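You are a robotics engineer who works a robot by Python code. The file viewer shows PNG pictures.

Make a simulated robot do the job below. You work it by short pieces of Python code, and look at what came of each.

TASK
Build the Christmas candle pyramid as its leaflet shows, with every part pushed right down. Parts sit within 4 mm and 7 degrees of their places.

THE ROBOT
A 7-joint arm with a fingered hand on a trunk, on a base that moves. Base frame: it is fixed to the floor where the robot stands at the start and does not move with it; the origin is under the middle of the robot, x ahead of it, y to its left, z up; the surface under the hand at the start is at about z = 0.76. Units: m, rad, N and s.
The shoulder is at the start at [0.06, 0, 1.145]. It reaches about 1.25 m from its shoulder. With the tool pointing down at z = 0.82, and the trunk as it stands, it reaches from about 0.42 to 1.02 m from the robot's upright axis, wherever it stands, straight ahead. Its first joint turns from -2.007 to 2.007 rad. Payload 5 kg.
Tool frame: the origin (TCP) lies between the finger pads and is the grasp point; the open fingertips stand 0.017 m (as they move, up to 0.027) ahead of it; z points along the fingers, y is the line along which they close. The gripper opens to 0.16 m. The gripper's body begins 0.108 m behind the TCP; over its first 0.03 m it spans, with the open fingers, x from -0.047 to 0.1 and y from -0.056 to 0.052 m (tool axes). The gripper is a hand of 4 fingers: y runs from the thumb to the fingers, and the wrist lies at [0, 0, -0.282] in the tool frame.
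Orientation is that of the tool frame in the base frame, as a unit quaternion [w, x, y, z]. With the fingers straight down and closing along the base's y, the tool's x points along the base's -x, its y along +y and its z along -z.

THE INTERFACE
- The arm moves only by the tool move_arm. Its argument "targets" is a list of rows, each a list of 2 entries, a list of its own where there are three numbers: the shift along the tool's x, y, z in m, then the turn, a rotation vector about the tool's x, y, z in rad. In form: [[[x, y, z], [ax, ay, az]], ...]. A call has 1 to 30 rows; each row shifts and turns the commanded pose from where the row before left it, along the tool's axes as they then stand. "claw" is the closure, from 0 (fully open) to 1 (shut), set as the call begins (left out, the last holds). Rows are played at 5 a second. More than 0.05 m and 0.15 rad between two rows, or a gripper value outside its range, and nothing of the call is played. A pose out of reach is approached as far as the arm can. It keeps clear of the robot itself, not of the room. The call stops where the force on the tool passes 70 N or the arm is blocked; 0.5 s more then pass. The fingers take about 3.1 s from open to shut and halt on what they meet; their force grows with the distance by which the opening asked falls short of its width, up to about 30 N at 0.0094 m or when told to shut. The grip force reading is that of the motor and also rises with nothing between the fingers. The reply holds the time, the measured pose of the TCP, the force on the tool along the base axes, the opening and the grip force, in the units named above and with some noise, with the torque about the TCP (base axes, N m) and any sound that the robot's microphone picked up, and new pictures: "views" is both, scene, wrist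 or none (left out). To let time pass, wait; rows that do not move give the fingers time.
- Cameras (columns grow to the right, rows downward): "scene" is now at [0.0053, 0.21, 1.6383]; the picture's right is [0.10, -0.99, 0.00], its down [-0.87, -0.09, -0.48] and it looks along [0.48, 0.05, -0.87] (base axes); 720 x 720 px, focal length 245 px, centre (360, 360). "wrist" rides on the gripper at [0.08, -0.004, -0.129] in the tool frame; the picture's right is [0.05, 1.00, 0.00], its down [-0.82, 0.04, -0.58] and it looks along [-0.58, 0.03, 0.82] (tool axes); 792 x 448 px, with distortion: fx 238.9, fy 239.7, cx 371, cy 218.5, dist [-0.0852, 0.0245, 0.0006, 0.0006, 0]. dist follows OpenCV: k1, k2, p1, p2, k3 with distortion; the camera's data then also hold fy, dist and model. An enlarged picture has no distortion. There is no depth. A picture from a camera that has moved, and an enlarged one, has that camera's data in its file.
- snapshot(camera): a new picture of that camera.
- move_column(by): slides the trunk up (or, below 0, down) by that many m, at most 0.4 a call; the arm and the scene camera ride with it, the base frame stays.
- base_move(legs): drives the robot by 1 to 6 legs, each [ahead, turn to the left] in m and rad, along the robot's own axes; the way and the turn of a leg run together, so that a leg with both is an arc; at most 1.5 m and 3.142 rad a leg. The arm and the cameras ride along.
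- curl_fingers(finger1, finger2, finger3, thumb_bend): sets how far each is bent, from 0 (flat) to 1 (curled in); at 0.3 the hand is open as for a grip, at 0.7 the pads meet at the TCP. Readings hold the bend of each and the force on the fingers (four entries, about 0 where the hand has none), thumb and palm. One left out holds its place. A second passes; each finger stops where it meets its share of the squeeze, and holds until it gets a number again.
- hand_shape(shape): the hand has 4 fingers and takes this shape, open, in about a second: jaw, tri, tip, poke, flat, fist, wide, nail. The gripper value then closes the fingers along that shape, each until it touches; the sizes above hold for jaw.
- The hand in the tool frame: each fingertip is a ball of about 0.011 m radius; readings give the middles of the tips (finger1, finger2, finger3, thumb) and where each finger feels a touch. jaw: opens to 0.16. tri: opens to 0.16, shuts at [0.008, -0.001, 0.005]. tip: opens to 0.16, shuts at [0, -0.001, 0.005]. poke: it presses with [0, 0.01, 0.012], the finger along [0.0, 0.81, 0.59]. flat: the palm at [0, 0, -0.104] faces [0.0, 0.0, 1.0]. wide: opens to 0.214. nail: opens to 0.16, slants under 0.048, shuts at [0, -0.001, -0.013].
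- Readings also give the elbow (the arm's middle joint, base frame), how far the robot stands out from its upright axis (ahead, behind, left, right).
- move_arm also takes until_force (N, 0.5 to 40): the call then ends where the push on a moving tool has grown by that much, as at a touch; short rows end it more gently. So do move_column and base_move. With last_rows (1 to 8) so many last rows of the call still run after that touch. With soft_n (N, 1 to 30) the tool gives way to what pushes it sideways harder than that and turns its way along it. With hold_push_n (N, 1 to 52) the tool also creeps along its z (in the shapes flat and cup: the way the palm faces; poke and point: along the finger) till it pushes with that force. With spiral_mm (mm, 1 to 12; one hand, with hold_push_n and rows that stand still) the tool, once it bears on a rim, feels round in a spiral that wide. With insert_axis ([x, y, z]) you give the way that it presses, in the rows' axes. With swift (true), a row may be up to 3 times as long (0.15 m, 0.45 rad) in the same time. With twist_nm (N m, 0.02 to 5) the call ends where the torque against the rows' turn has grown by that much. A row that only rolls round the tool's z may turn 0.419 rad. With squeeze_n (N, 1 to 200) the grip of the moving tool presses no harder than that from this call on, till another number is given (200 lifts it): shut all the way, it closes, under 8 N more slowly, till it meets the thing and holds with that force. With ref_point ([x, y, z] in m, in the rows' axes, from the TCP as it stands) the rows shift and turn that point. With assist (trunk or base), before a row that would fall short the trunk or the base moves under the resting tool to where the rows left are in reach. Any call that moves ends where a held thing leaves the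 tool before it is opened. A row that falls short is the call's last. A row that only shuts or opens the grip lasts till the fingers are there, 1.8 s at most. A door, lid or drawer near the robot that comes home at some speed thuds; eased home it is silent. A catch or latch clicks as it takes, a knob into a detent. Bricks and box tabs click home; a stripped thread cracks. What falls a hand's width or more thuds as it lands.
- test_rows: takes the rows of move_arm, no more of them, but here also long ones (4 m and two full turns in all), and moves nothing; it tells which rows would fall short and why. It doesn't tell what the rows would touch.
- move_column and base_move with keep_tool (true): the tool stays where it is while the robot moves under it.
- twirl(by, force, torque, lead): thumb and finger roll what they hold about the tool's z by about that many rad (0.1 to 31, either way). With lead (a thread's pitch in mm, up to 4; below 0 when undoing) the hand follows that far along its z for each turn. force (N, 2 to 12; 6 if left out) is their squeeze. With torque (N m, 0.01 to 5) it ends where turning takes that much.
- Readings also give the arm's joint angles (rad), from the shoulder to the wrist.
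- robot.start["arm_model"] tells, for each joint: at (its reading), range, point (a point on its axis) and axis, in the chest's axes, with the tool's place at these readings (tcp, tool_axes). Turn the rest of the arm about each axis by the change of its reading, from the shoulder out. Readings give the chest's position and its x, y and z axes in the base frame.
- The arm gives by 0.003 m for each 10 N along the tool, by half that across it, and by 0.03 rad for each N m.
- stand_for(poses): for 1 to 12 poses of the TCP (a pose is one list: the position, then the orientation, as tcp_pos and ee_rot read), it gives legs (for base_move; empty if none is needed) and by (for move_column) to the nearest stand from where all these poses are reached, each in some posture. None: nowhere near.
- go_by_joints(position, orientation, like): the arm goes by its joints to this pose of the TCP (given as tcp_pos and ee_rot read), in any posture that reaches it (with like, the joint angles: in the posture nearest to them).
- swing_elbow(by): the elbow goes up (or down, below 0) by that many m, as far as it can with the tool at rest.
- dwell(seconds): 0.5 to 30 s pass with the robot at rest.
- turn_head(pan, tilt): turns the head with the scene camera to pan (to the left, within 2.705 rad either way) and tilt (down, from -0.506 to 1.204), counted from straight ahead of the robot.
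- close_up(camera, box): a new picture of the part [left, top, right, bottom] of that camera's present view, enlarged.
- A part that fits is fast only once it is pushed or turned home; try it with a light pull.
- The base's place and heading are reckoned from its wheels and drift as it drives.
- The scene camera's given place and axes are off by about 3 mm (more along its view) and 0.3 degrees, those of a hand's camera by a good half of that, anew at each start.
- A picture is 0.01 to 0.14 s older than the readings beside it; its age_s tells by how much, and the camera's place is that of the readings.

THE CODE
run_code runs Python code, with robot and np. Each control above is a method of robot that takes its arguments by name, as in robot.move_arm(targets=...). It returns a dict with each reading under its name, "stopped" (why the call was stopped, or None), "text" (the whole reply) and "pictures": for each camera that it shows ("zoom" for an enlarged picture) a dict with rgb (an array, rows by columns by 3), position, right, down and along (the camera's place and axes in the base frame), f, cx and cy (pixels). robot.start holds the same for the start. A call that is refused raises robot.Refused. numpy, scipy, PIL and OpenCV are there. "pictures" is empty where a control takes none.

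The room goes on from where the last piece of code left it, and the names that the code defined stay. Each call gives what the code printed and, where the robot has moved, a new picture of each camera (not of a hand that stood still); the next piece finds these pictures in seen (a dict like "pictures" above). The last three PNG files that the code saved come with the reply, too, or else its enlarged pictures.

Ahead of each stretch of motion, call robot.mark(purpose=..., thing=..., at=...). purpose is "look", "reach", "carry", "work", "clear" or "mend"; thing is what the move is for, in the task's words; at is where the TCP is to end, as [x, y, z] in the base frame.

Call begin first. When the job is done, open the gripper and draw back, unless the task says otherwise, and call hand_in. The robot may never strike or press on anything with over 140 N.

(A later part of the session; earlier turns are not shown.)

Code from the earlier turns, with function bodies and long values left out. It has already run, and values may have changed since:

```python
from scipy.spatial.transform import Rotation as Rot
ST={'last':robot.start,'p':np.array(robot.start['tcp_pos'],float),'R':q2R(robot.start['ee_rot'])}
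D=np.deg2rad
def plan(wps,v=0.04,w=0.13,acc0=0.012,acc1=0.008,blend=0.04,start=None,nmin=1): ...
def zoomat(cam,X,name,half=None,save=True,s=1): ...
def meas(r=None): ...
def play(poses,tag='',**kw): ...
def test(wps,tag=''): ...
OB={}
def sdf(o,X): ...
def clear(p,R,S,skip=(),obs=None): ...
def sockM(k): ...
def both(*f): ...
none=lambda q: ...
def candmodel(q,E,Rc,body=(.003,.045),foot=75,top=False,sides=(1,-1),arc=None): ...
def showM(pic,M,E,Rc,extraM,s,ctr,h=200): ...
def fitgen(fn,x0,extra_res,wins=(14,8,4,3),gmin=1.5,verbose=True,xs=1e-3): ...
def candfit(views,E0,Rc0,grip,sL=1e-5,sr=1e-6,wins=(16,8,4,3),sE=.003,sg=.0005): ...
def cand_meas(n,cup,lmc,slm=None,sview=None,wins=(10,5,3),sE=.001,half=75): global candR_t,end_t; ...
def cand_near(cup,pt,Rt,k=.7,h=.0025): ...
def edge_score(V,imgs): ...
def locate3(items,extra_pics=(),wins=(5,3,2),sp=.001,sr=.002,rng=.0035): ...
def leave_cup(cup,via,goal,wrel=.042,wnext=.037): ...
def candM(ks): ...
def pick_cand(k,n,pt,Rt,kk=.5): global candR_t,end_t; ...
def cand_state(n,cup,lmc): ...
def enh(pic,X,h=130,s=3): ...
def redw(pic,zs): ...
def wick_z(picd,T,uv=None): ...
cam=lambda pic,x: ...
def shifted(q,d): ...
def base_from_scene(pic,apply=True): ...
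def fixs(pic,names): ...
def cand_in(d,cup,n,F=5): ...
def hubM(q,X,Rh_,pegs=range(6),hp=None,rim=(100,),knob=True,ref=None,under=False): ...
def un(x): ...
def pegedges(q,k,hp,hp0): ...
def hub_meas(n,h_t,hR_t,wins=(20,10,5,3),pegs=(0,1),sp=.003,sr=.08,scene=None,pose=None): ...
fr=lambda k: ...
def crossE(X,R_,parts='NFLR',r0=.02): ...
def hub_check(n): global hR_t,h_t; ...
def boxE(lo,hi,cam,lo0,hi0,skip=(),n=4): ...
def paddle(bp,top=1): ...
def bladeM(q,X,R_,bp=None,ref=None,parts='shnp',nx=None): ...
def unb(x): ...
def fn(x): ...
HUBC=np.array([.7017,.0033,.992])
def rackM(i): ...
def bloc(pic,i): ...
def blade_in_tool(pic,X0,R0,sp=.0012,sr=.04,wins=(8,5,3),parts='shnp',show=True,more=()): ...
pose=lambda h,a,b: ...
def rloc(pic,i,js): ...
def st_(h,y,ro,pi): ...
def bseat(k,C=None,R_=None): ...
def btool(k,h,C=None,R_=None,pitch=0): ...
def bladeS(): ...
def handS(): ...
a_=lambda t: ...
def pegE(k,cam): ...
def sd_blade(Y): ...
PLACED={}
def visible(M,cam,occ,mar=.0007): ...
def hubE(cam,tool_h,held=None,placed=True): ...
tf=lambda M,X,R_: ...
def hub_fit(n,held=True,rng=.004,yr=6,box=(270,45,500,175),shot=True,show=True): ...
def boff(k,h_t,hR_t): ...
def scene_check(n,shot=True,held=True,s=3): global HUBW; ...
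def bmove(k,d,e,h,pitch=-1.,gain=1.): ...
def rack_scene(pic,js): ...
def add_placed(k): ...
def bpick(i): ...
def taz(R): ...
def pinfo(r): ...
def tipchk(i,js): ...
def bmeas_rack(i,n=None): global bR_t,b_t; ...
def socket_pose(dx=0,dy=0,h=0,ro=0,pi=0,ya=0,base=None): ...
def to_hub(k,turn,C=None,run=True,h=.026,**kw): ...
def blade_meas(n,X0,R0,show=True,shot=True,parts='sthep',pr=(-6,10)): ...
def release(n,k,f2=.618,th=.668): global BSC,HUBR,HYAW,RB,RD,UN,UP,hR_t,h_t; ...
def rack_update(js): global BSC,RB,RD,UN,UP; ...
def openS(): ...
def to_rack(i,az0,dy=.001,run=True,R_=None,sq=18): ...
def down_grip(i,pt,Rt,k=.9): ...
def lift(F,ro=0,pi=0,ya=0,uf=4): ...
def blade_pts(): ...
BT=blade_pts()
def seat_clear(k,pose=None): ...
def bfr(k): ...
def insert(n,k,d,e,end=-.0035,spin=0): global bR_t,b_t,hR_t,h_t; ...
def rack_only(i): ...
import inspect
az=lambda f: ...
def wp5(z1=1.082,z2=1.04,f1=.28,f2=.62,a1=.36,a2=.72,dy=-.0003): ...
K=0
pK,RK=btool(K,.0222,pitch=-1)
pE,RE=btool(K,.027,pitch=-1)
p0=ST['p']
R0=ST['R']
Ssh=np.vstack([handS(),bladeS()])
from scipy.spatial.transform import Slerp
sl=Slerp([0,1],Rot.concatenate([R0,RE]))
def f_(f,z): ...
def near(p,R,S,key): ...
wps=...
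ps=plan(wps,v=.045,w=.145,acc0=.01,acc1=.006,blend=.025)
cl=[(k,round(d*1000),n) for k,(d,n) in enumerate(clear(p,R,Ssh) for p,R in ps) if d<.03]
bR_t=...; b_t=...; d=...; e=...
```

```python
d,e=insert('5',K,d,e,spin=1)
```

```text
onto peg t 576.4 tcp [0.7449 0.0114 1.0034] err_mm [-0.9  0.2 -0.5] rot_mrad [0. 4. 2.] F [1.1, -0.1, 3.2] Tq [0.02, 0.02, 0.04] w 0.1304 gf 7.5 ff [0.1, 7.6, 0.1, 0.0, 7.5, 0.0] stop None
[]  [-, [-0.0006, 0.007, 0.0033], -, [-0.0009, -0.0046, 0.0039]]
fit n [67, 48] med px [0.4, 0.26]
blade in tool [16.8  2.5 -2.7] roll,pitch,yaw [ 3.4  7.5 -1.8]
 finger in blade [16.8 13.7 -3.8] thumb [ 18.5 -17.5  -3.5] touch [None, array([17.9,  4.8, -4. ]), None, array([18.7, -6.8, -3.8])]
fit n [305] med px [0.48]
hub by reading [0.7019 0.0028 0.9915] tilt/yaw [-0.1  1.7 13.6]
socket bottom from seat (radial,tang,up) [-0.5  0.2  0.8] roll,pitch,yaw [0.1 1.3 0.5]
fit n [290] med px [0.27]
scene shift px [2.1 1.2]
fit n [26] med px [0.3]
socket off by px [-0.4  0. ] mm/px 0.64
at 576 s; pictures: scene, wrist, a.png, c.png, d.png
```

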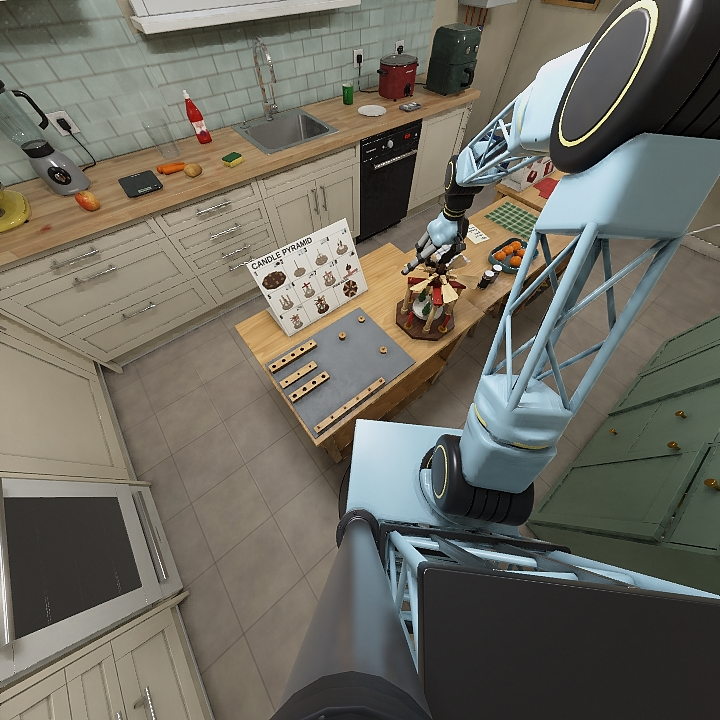

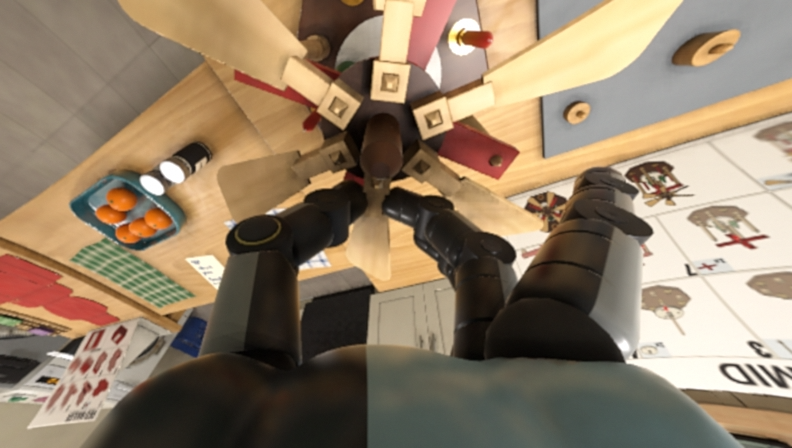

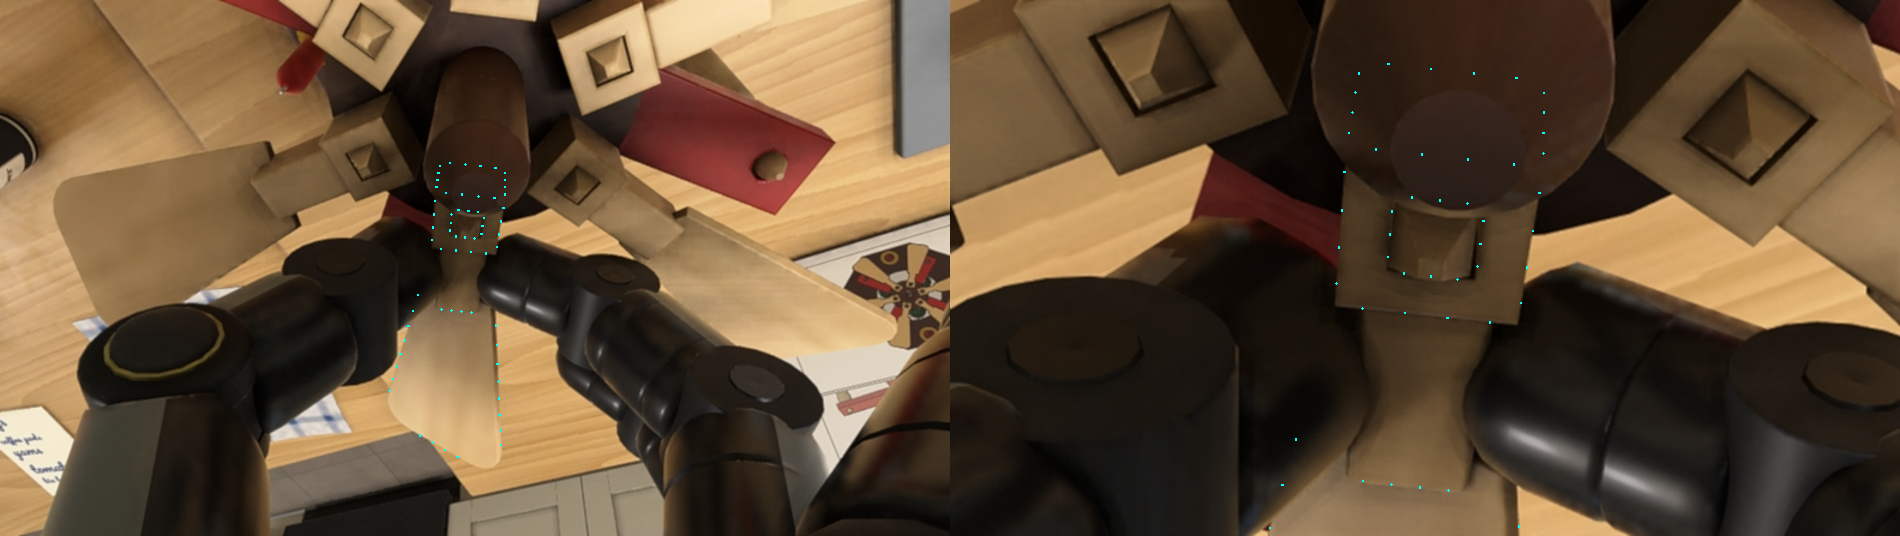

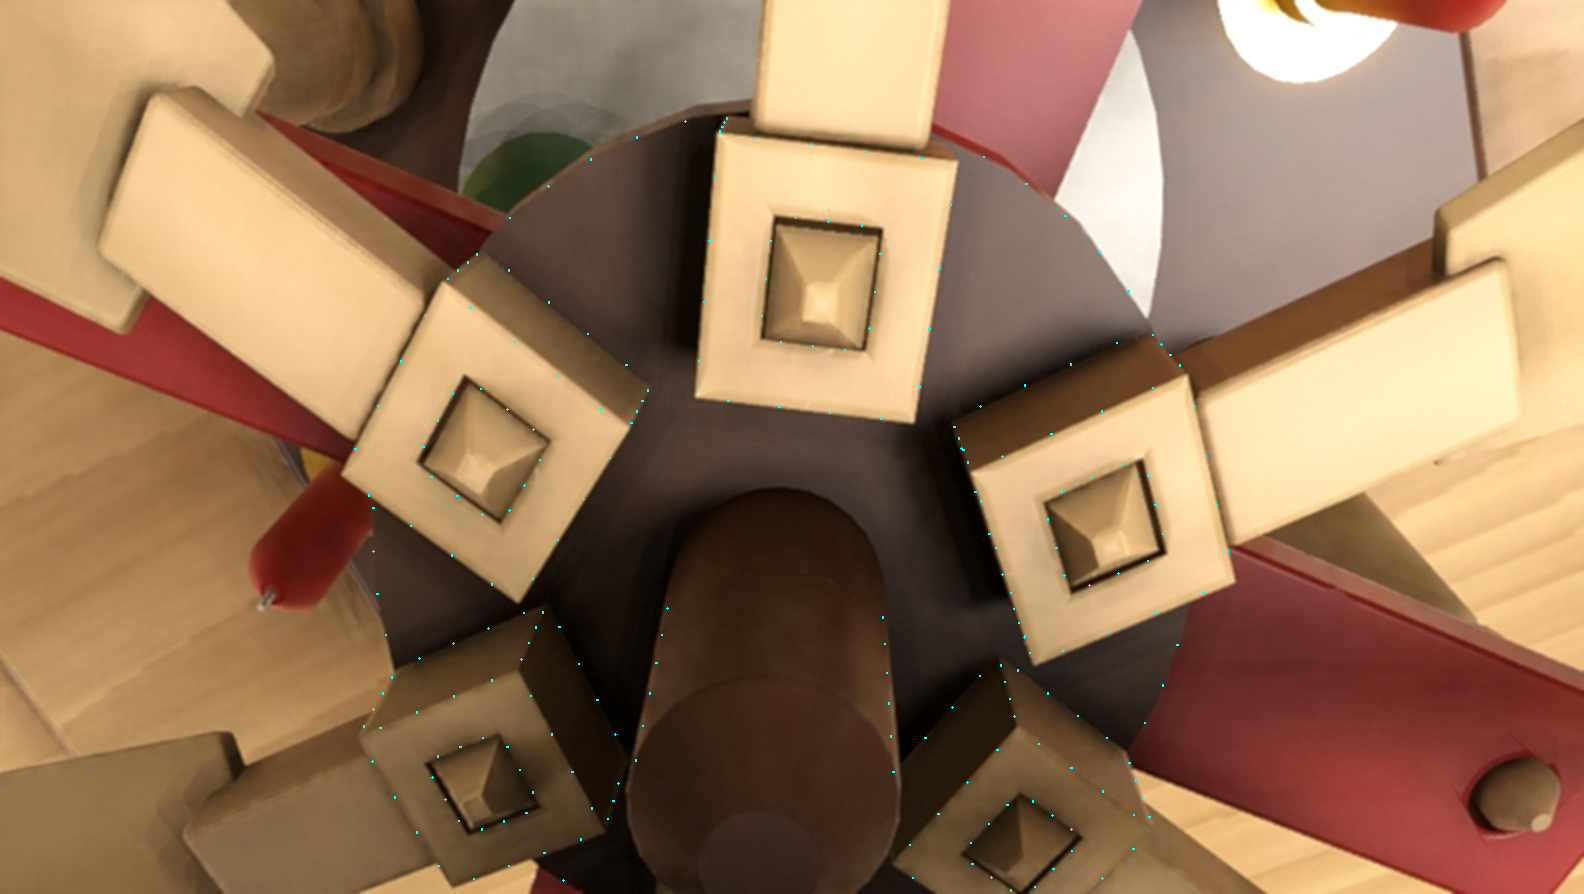

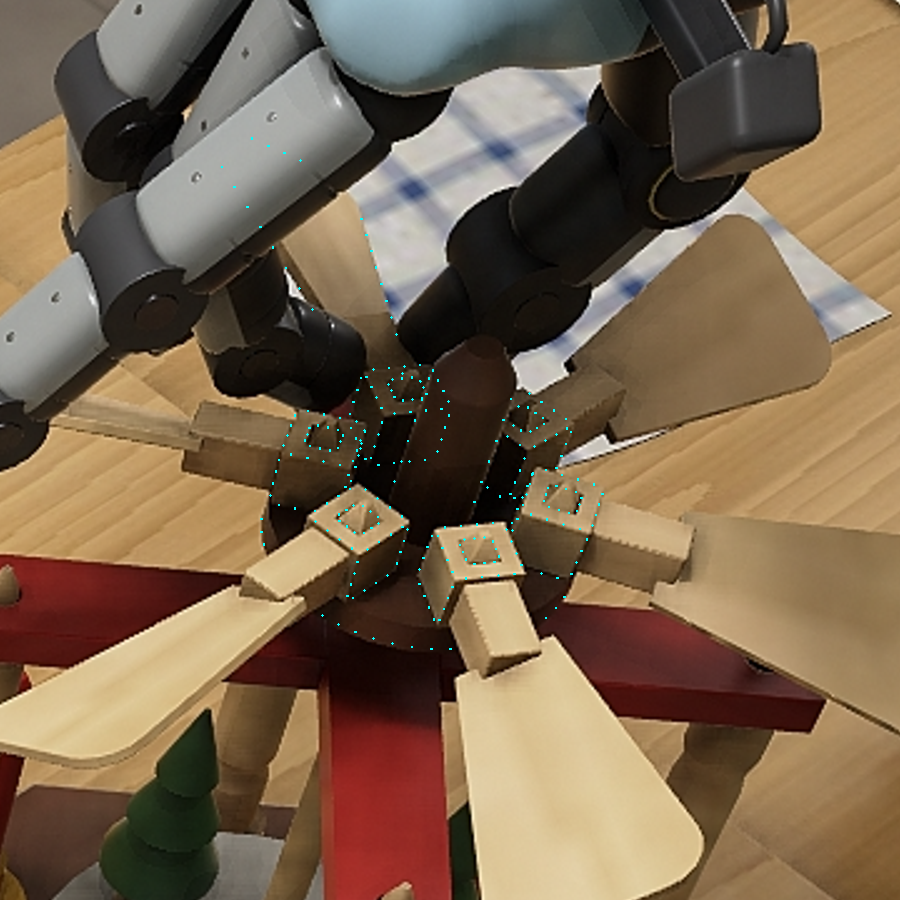

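```python
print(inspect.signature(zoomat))
zoomat('scene',HUBC+[0.01,0,.012],'fin5',*( [] ))
r=robot.close_up(camera='wrist',box=[310,130,450,209])
from PIL import Image
Image.fromarray(r['pictures']['zoom']['rgb']).save('w5.png')
c=seen['scene']
def proj_(c,X):
    v=np.array(X)-c['position']; z=v@np.array(c['along']); return c['cx']+c['f']*(v@np.array(c['right']))/z, c['cy']+c['f']*(v@np.array(c['down']))/z
u,v=proj_(c,HUBC+[0.005,0,.012]); print(u,v)
r=robot.close_up(camera='scene',box=[int(u-20),int(v-20),int(u+20),int(v+20)])
Image.fromarray(r['pictures']['zoom']['rgb']).resize((1000,1000),Image.LANCZOS).save('s5.png')
```

```text
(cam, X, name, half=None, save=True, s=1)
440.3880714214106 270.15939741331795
at 576 s; pictures: fin5.png, w5.png, s5.png
```

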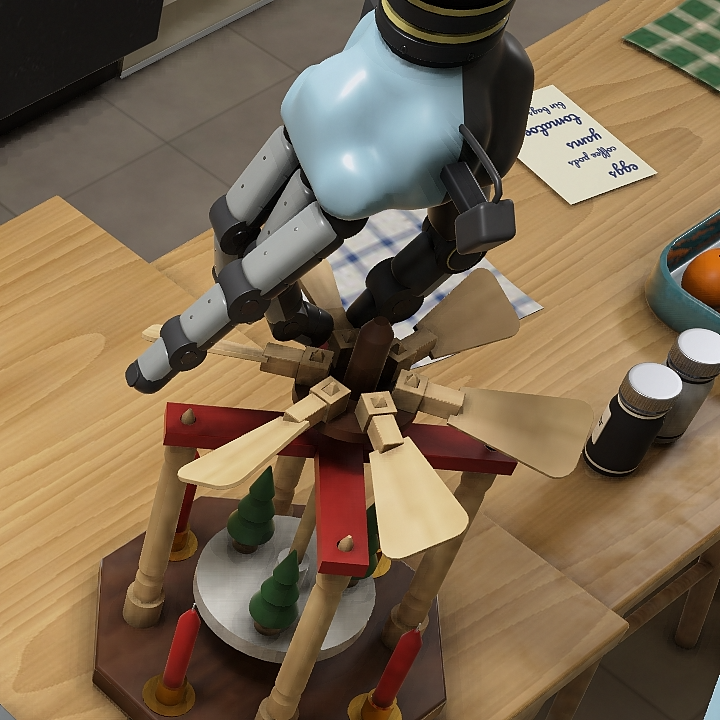

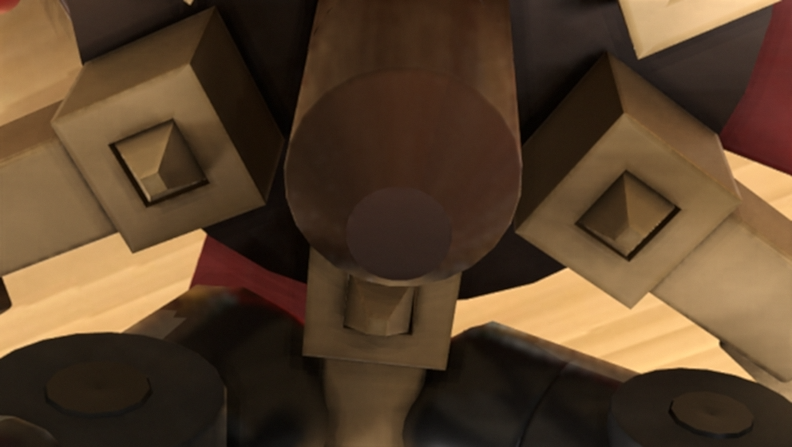

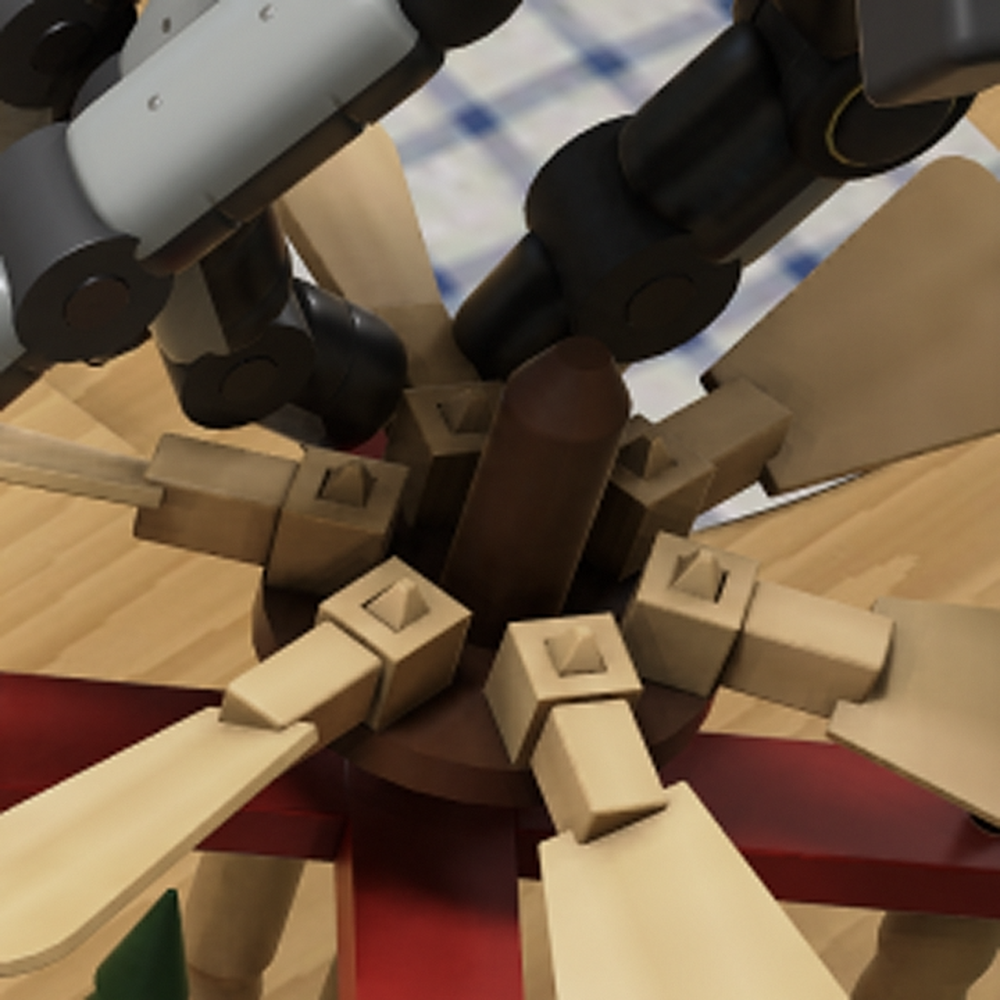

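```python
r=release('5',0,f2=.628,th=.672)
p0=ST['p']; R0=ST['R']; S=openS(); ty=R0.apply([0,1,0])
pm,Rm=meas()
for h in np.arange(0,.04,.005):
    X=pm+[0,0,h]+Rm.apply(S[:,:3]); o={}
    for j in PLACED:
        Xb,Rb=bseat(j); Rb=Rb*Rot.from_euler('y',D(2.5)); dd=BT.query(Rb.inv().apply(X-Xb))[0]-S[:,3]
        if dd.min()<.02:o[j]=round(float(dd.min())*1000,1)
    print(round(h,3),o)
```

```text
release t 577.7 tcp [0.7436 0.0104 1.004 ] err_mm [-2.2 -0.8  0.1] rot_mrad [0. 4. 2.] F [-0.1, -0.5, 0.8] Tq [0.02, -0.02, -0.01] w 0.1348 gf 0.0 ff [0.0, 0.0, 0.0, 0.0, 0.0, 0.0] stop None
[0.0, 0.62, 0.54, 0.67] [[0.0, 25.7, 6.7], [-0.3, -19.2, 4.0]] None F blade [ 0.1 -0.1  0.4] []
fit n [294] med px [0.48]
hub by reading [0.7011 0.0044 0.9922] tilt/yaw [-0.5  1.3 13.2]
0.0 {5: 4.6, 1: 1.7, 0: 5.1}
0.005 {5: 6.6, 1: 3.7, 0: 5.4}
0.01 {5: 7.8, 1: 5.8, 0: 6.3}
0.015 {5: 8.5, 1: 7.7, 0: 8.3}
0.02 {5: 9.8, 1: 9.6, 0: 11.3}
0.025 {5: 12.1, 1: 11.0, 0: 14.8}
0.03 {5: 15.5, 1: 13.7, 0: 18.6}
0.035 {5: 19.6, 1: 17.0}
at 578 s; pictures: scene, wrist, c.png
```

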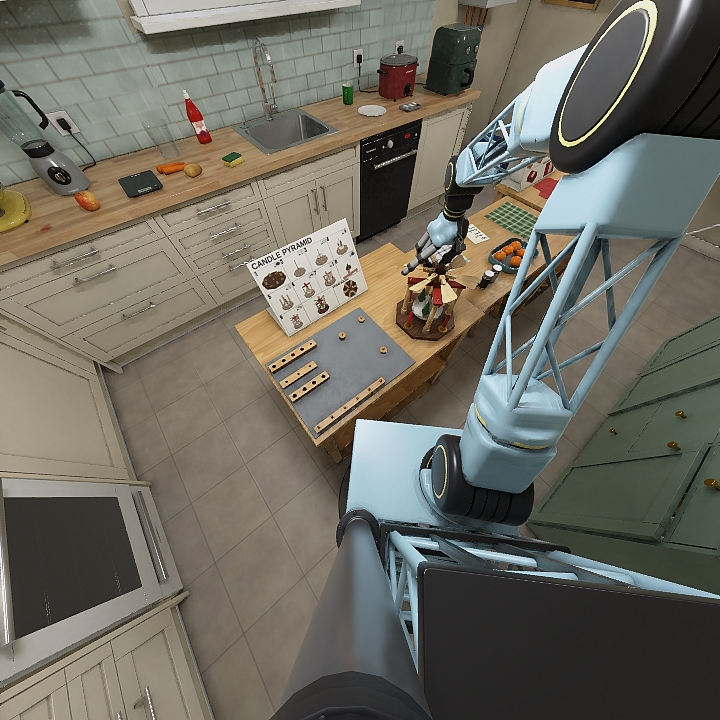

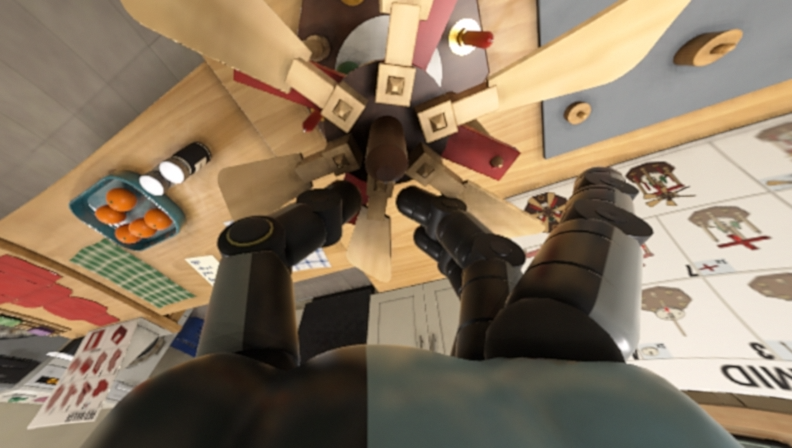

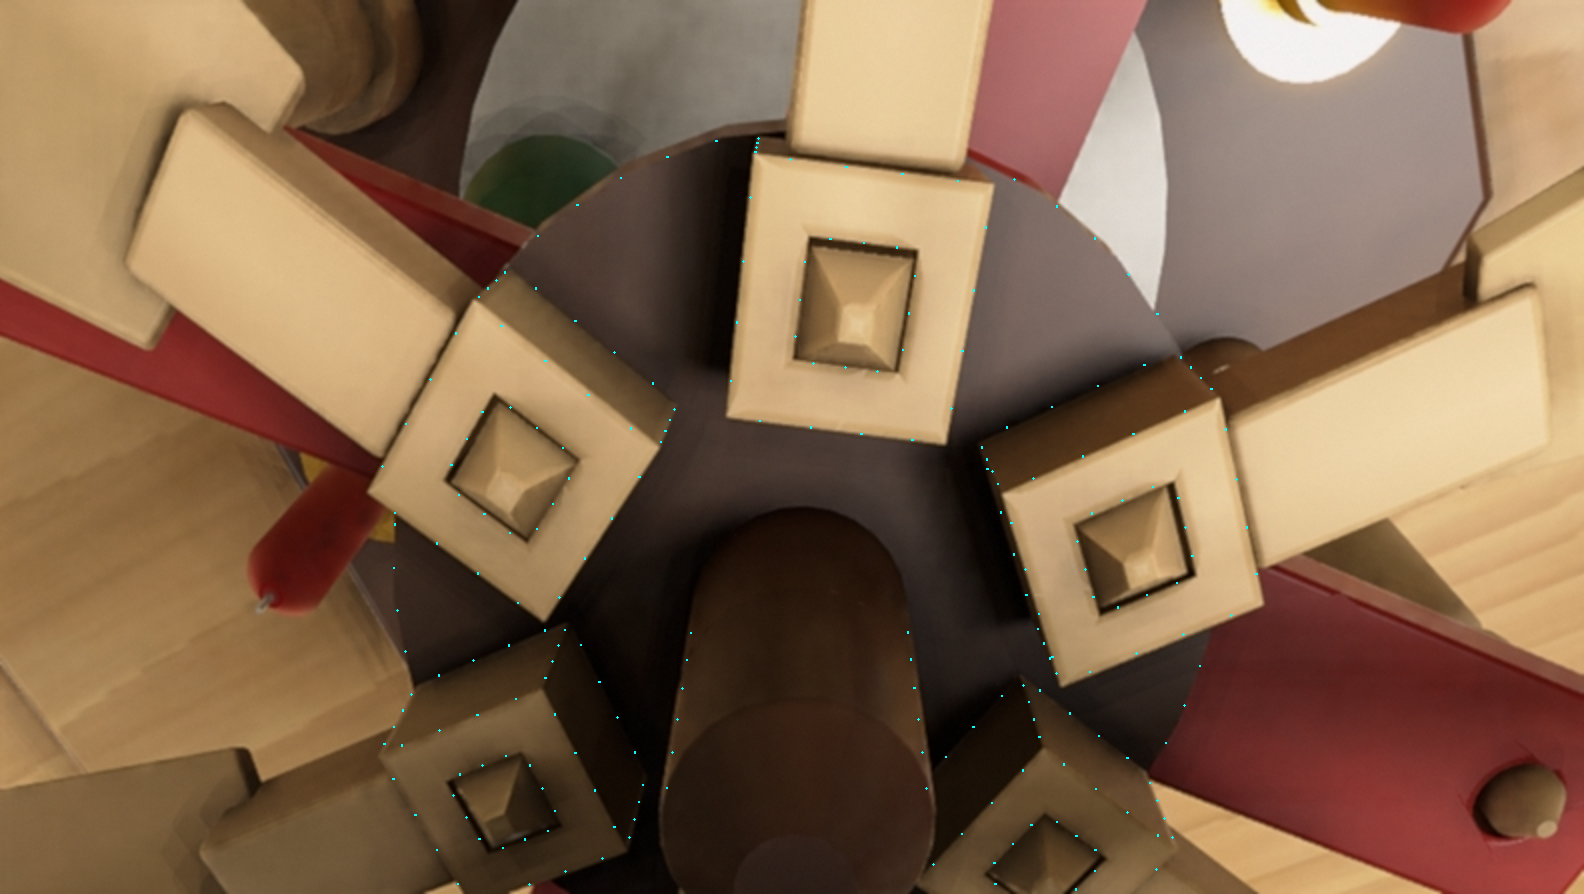

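```python
pF=np.array([.715,.075,1.17])
robot.mark(purpose='clear',thing='candle pyramid',at=pF.tolist())
wps=[(p0+ty*(-.0003)+[0,0,.035],R0),(p0+[0,0,.075],R0),(pF,R0)]
ps=plan(wps,v=.04,w=.145,acc0=.008,acc1=.008,blend=.02)
print([np.round(p,3).tolist() for p,R in ps])
k=[i for i,(p,R) in enumerate(ps) if p[2]>1.07][0]+1
if test(wps):
    r=play(ps[:k],'rise'); pinfo(r)
    r=play(ps[k:],'draw back',claw=0); pinfo(r)
```

```text
[[0.746, 0.011, 1.008], [0.746, 0.011, 1.02], [0.746, 0.011, 1.039], [0.746, 0.011, 1.065], [0.74, 0.023, 1.095], [0.731, 0.041, 1.122], [0.724, 0.056, 1.143], [0.719, 0.066, 1.158], [0.716, 0.073, 1.167], [0.715, 0.075, 1.17]]
 every row is in reach
rise t 579.4 tcp [0.7382 0.0247 1.095 ] err_mm [-2.   1.9 -0.4] rot_mrad [-2.  4.  2.] F [-0.4, 0.4, -0.7] Tq [0.02, -0.01, -0.03] w 0.1348 gf 0.0 ff [0.0, 0.0, 0.0, 0.0, 0.1, 0.1] stop None
[0.0, 0.62, 0.54, 0.67] [[0.0, 25.7, 6.7], [-0.3, -19.2, 4.0]] None F blade [-0.   0.6 -0.7] []
draw back t 580.9 tcp [0.7142 0.0741 1.1684] err_mm [-0.8 -0.9 -1.6] rot_mrad [-2.  4.  2.] F [0.2, 0.6, 0.3] Tq [0.01, 0.0, 0.02] w 0.1284 gf 0.0 ff [0.1, 0.0, 0.0, 0.0, 0.0, 0.0] stop None
[0.36, 0.36, 0.36, 0.39] [[0.3, 78.1, 6.6], [-1.1, -80.1, 4.2]] None F blade [0.6 0.3 0.3] []
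at 581 s; pictures: scene, wrist
```

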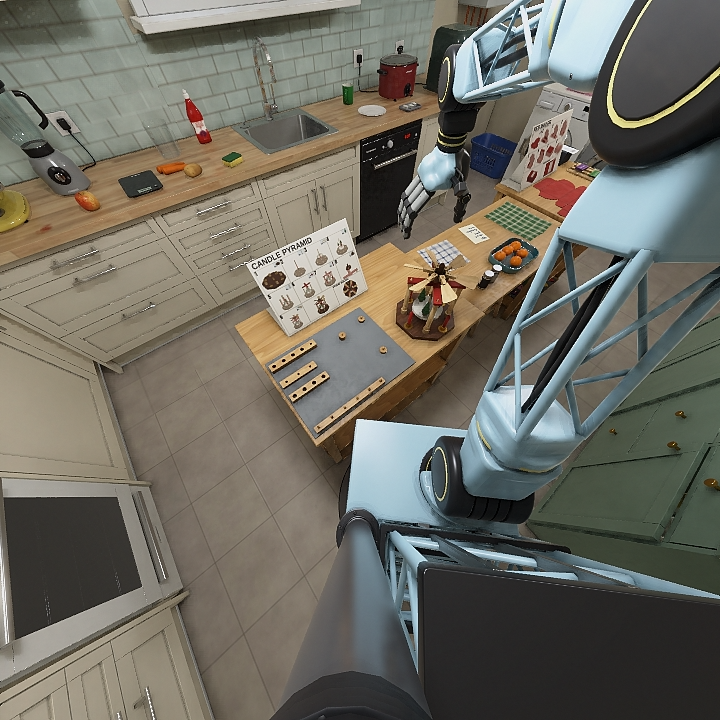

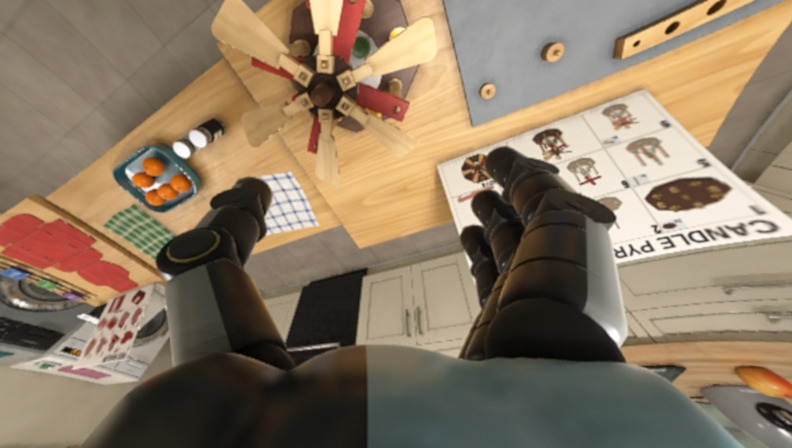

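```python
def cu(cam,box,name,size=None):
    r=robot.close_up(camera=cam,box=box); im=Image.fromarray(r['pictures']['zoom']['rgb'])
    if size: im=im.resize((size,int(size*im.size[1]/im.size[0])),Image.LANCZOS)
    im.save(name); return r['pictures']['zoom']
z1=cu('scene',[384,252,476,344],'f1.png',1300)
z2=cu('scene',[242,214,372,344],'f2.png',1300)
z3=cu('wrist',[190,0,470,190],'f3.png',1500)
```

```text
at 581 s; pictures: f1.png, f2.png, f3.png
```

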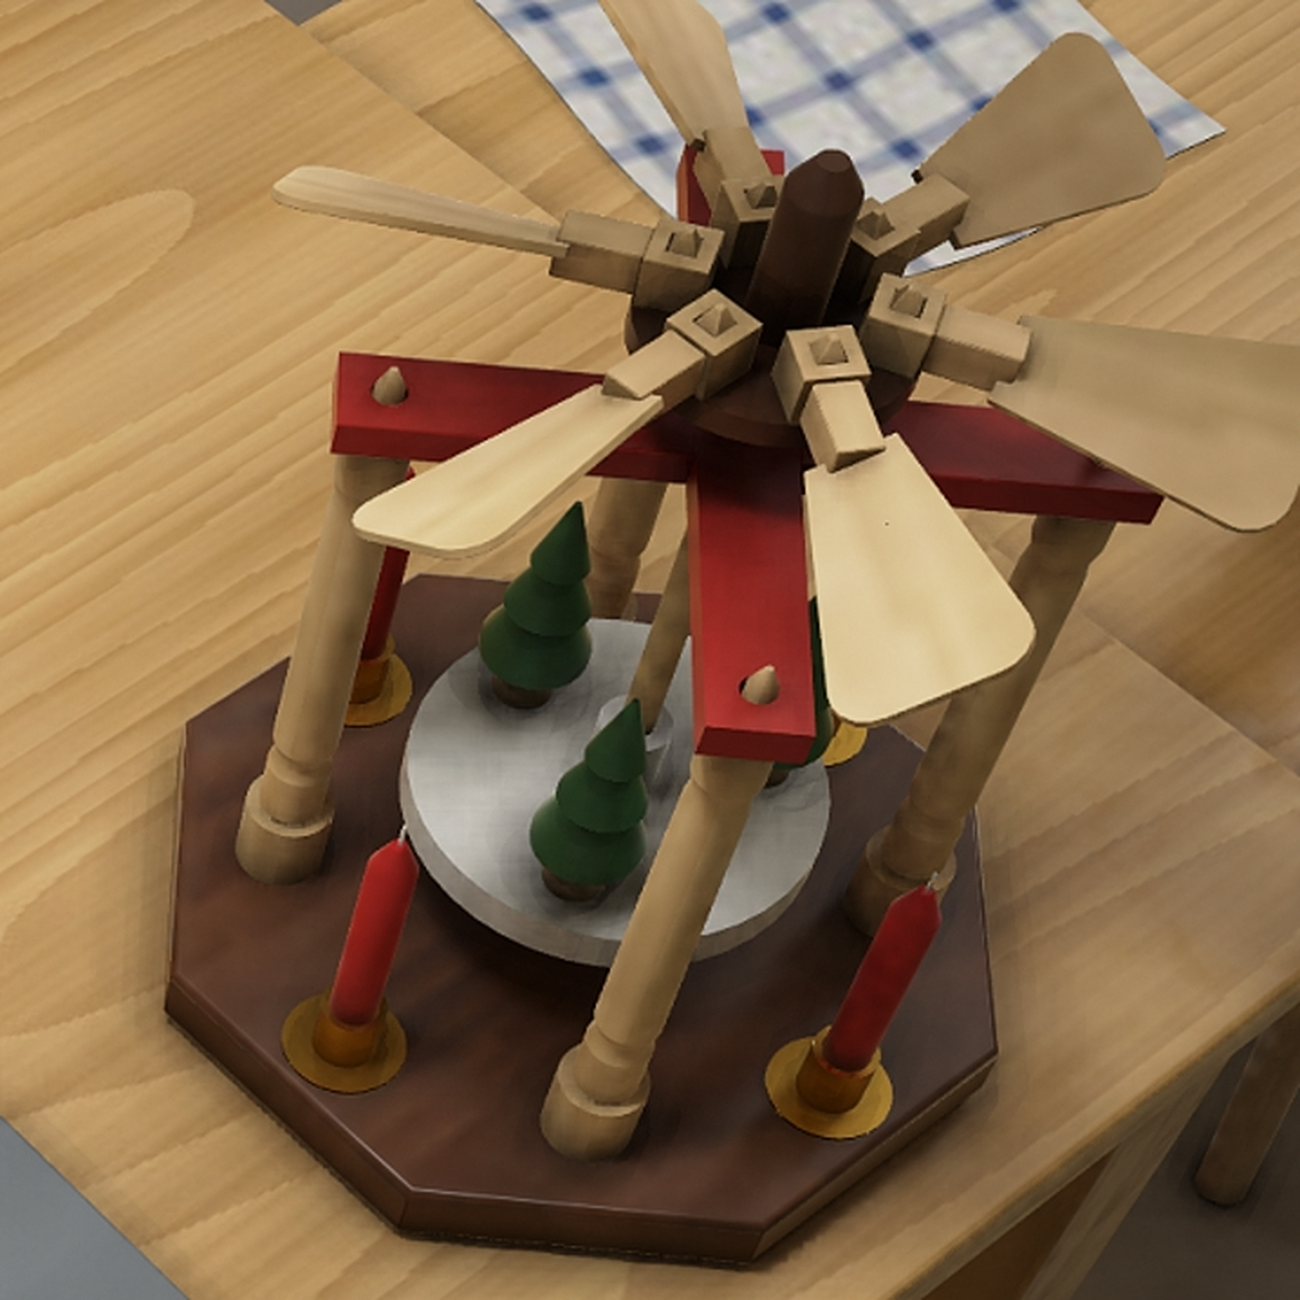

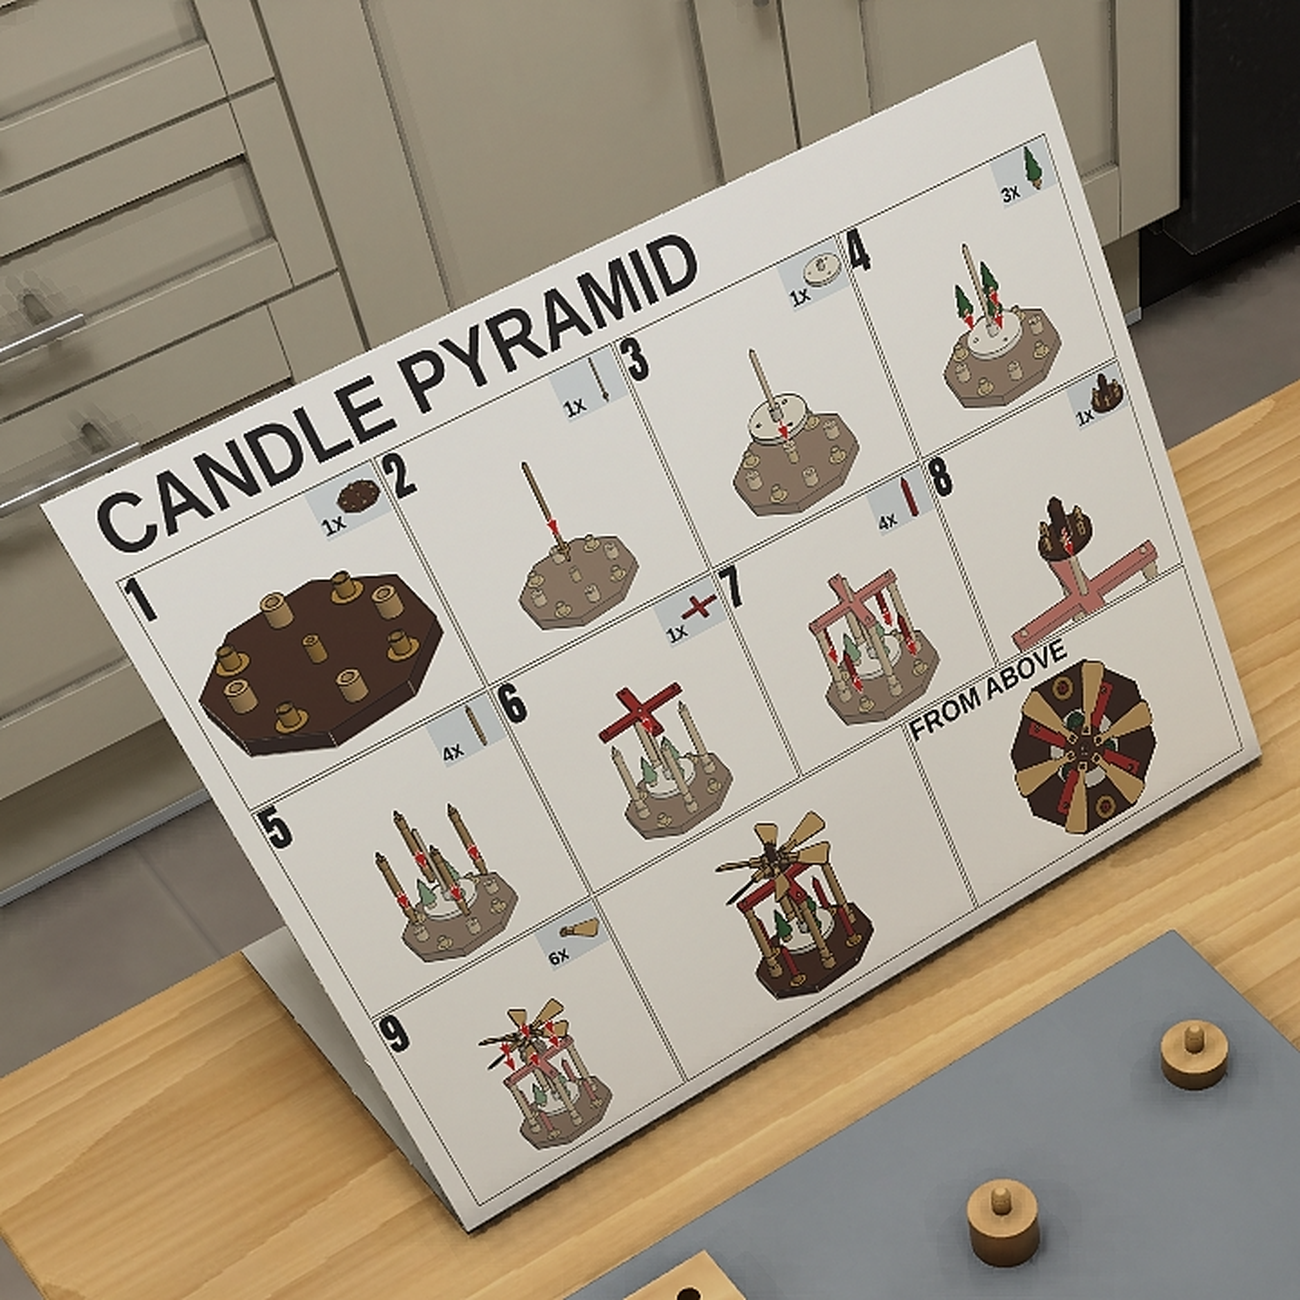

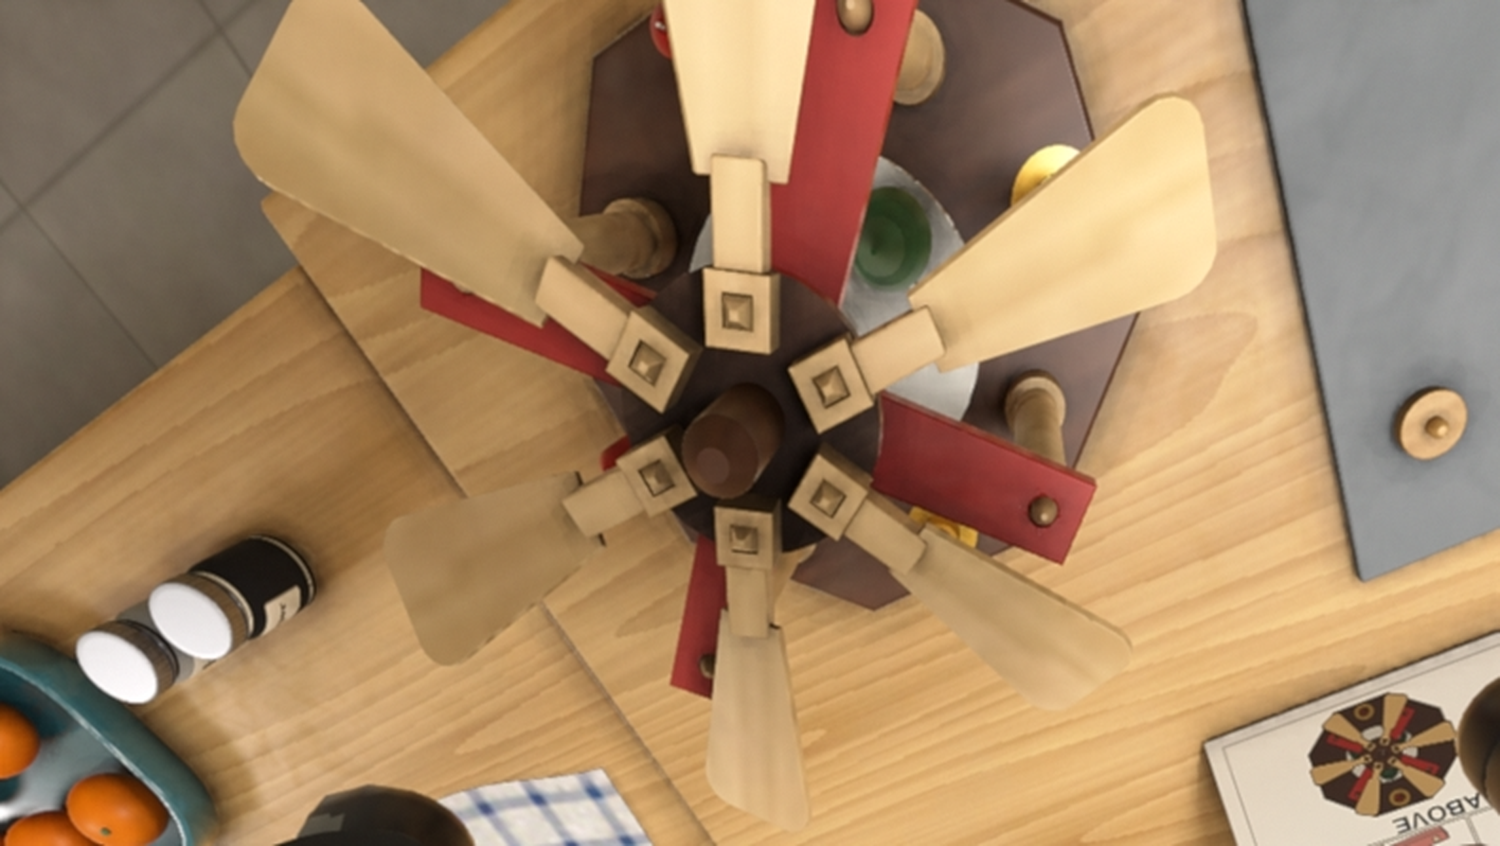

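```python
z4=cu('scene',[420,254,460,294],'f4.png',1100)
z5=cu('scene',[398,288,458,340],'f5.png',1300)
z6=cu('wrist',[285,55,375,125],'f6.png',1200)
try:
    import matplotlib
except Exception as e: pass
```

```text
at 581 s; pictures: f4.png, f5.png, f6.png
```

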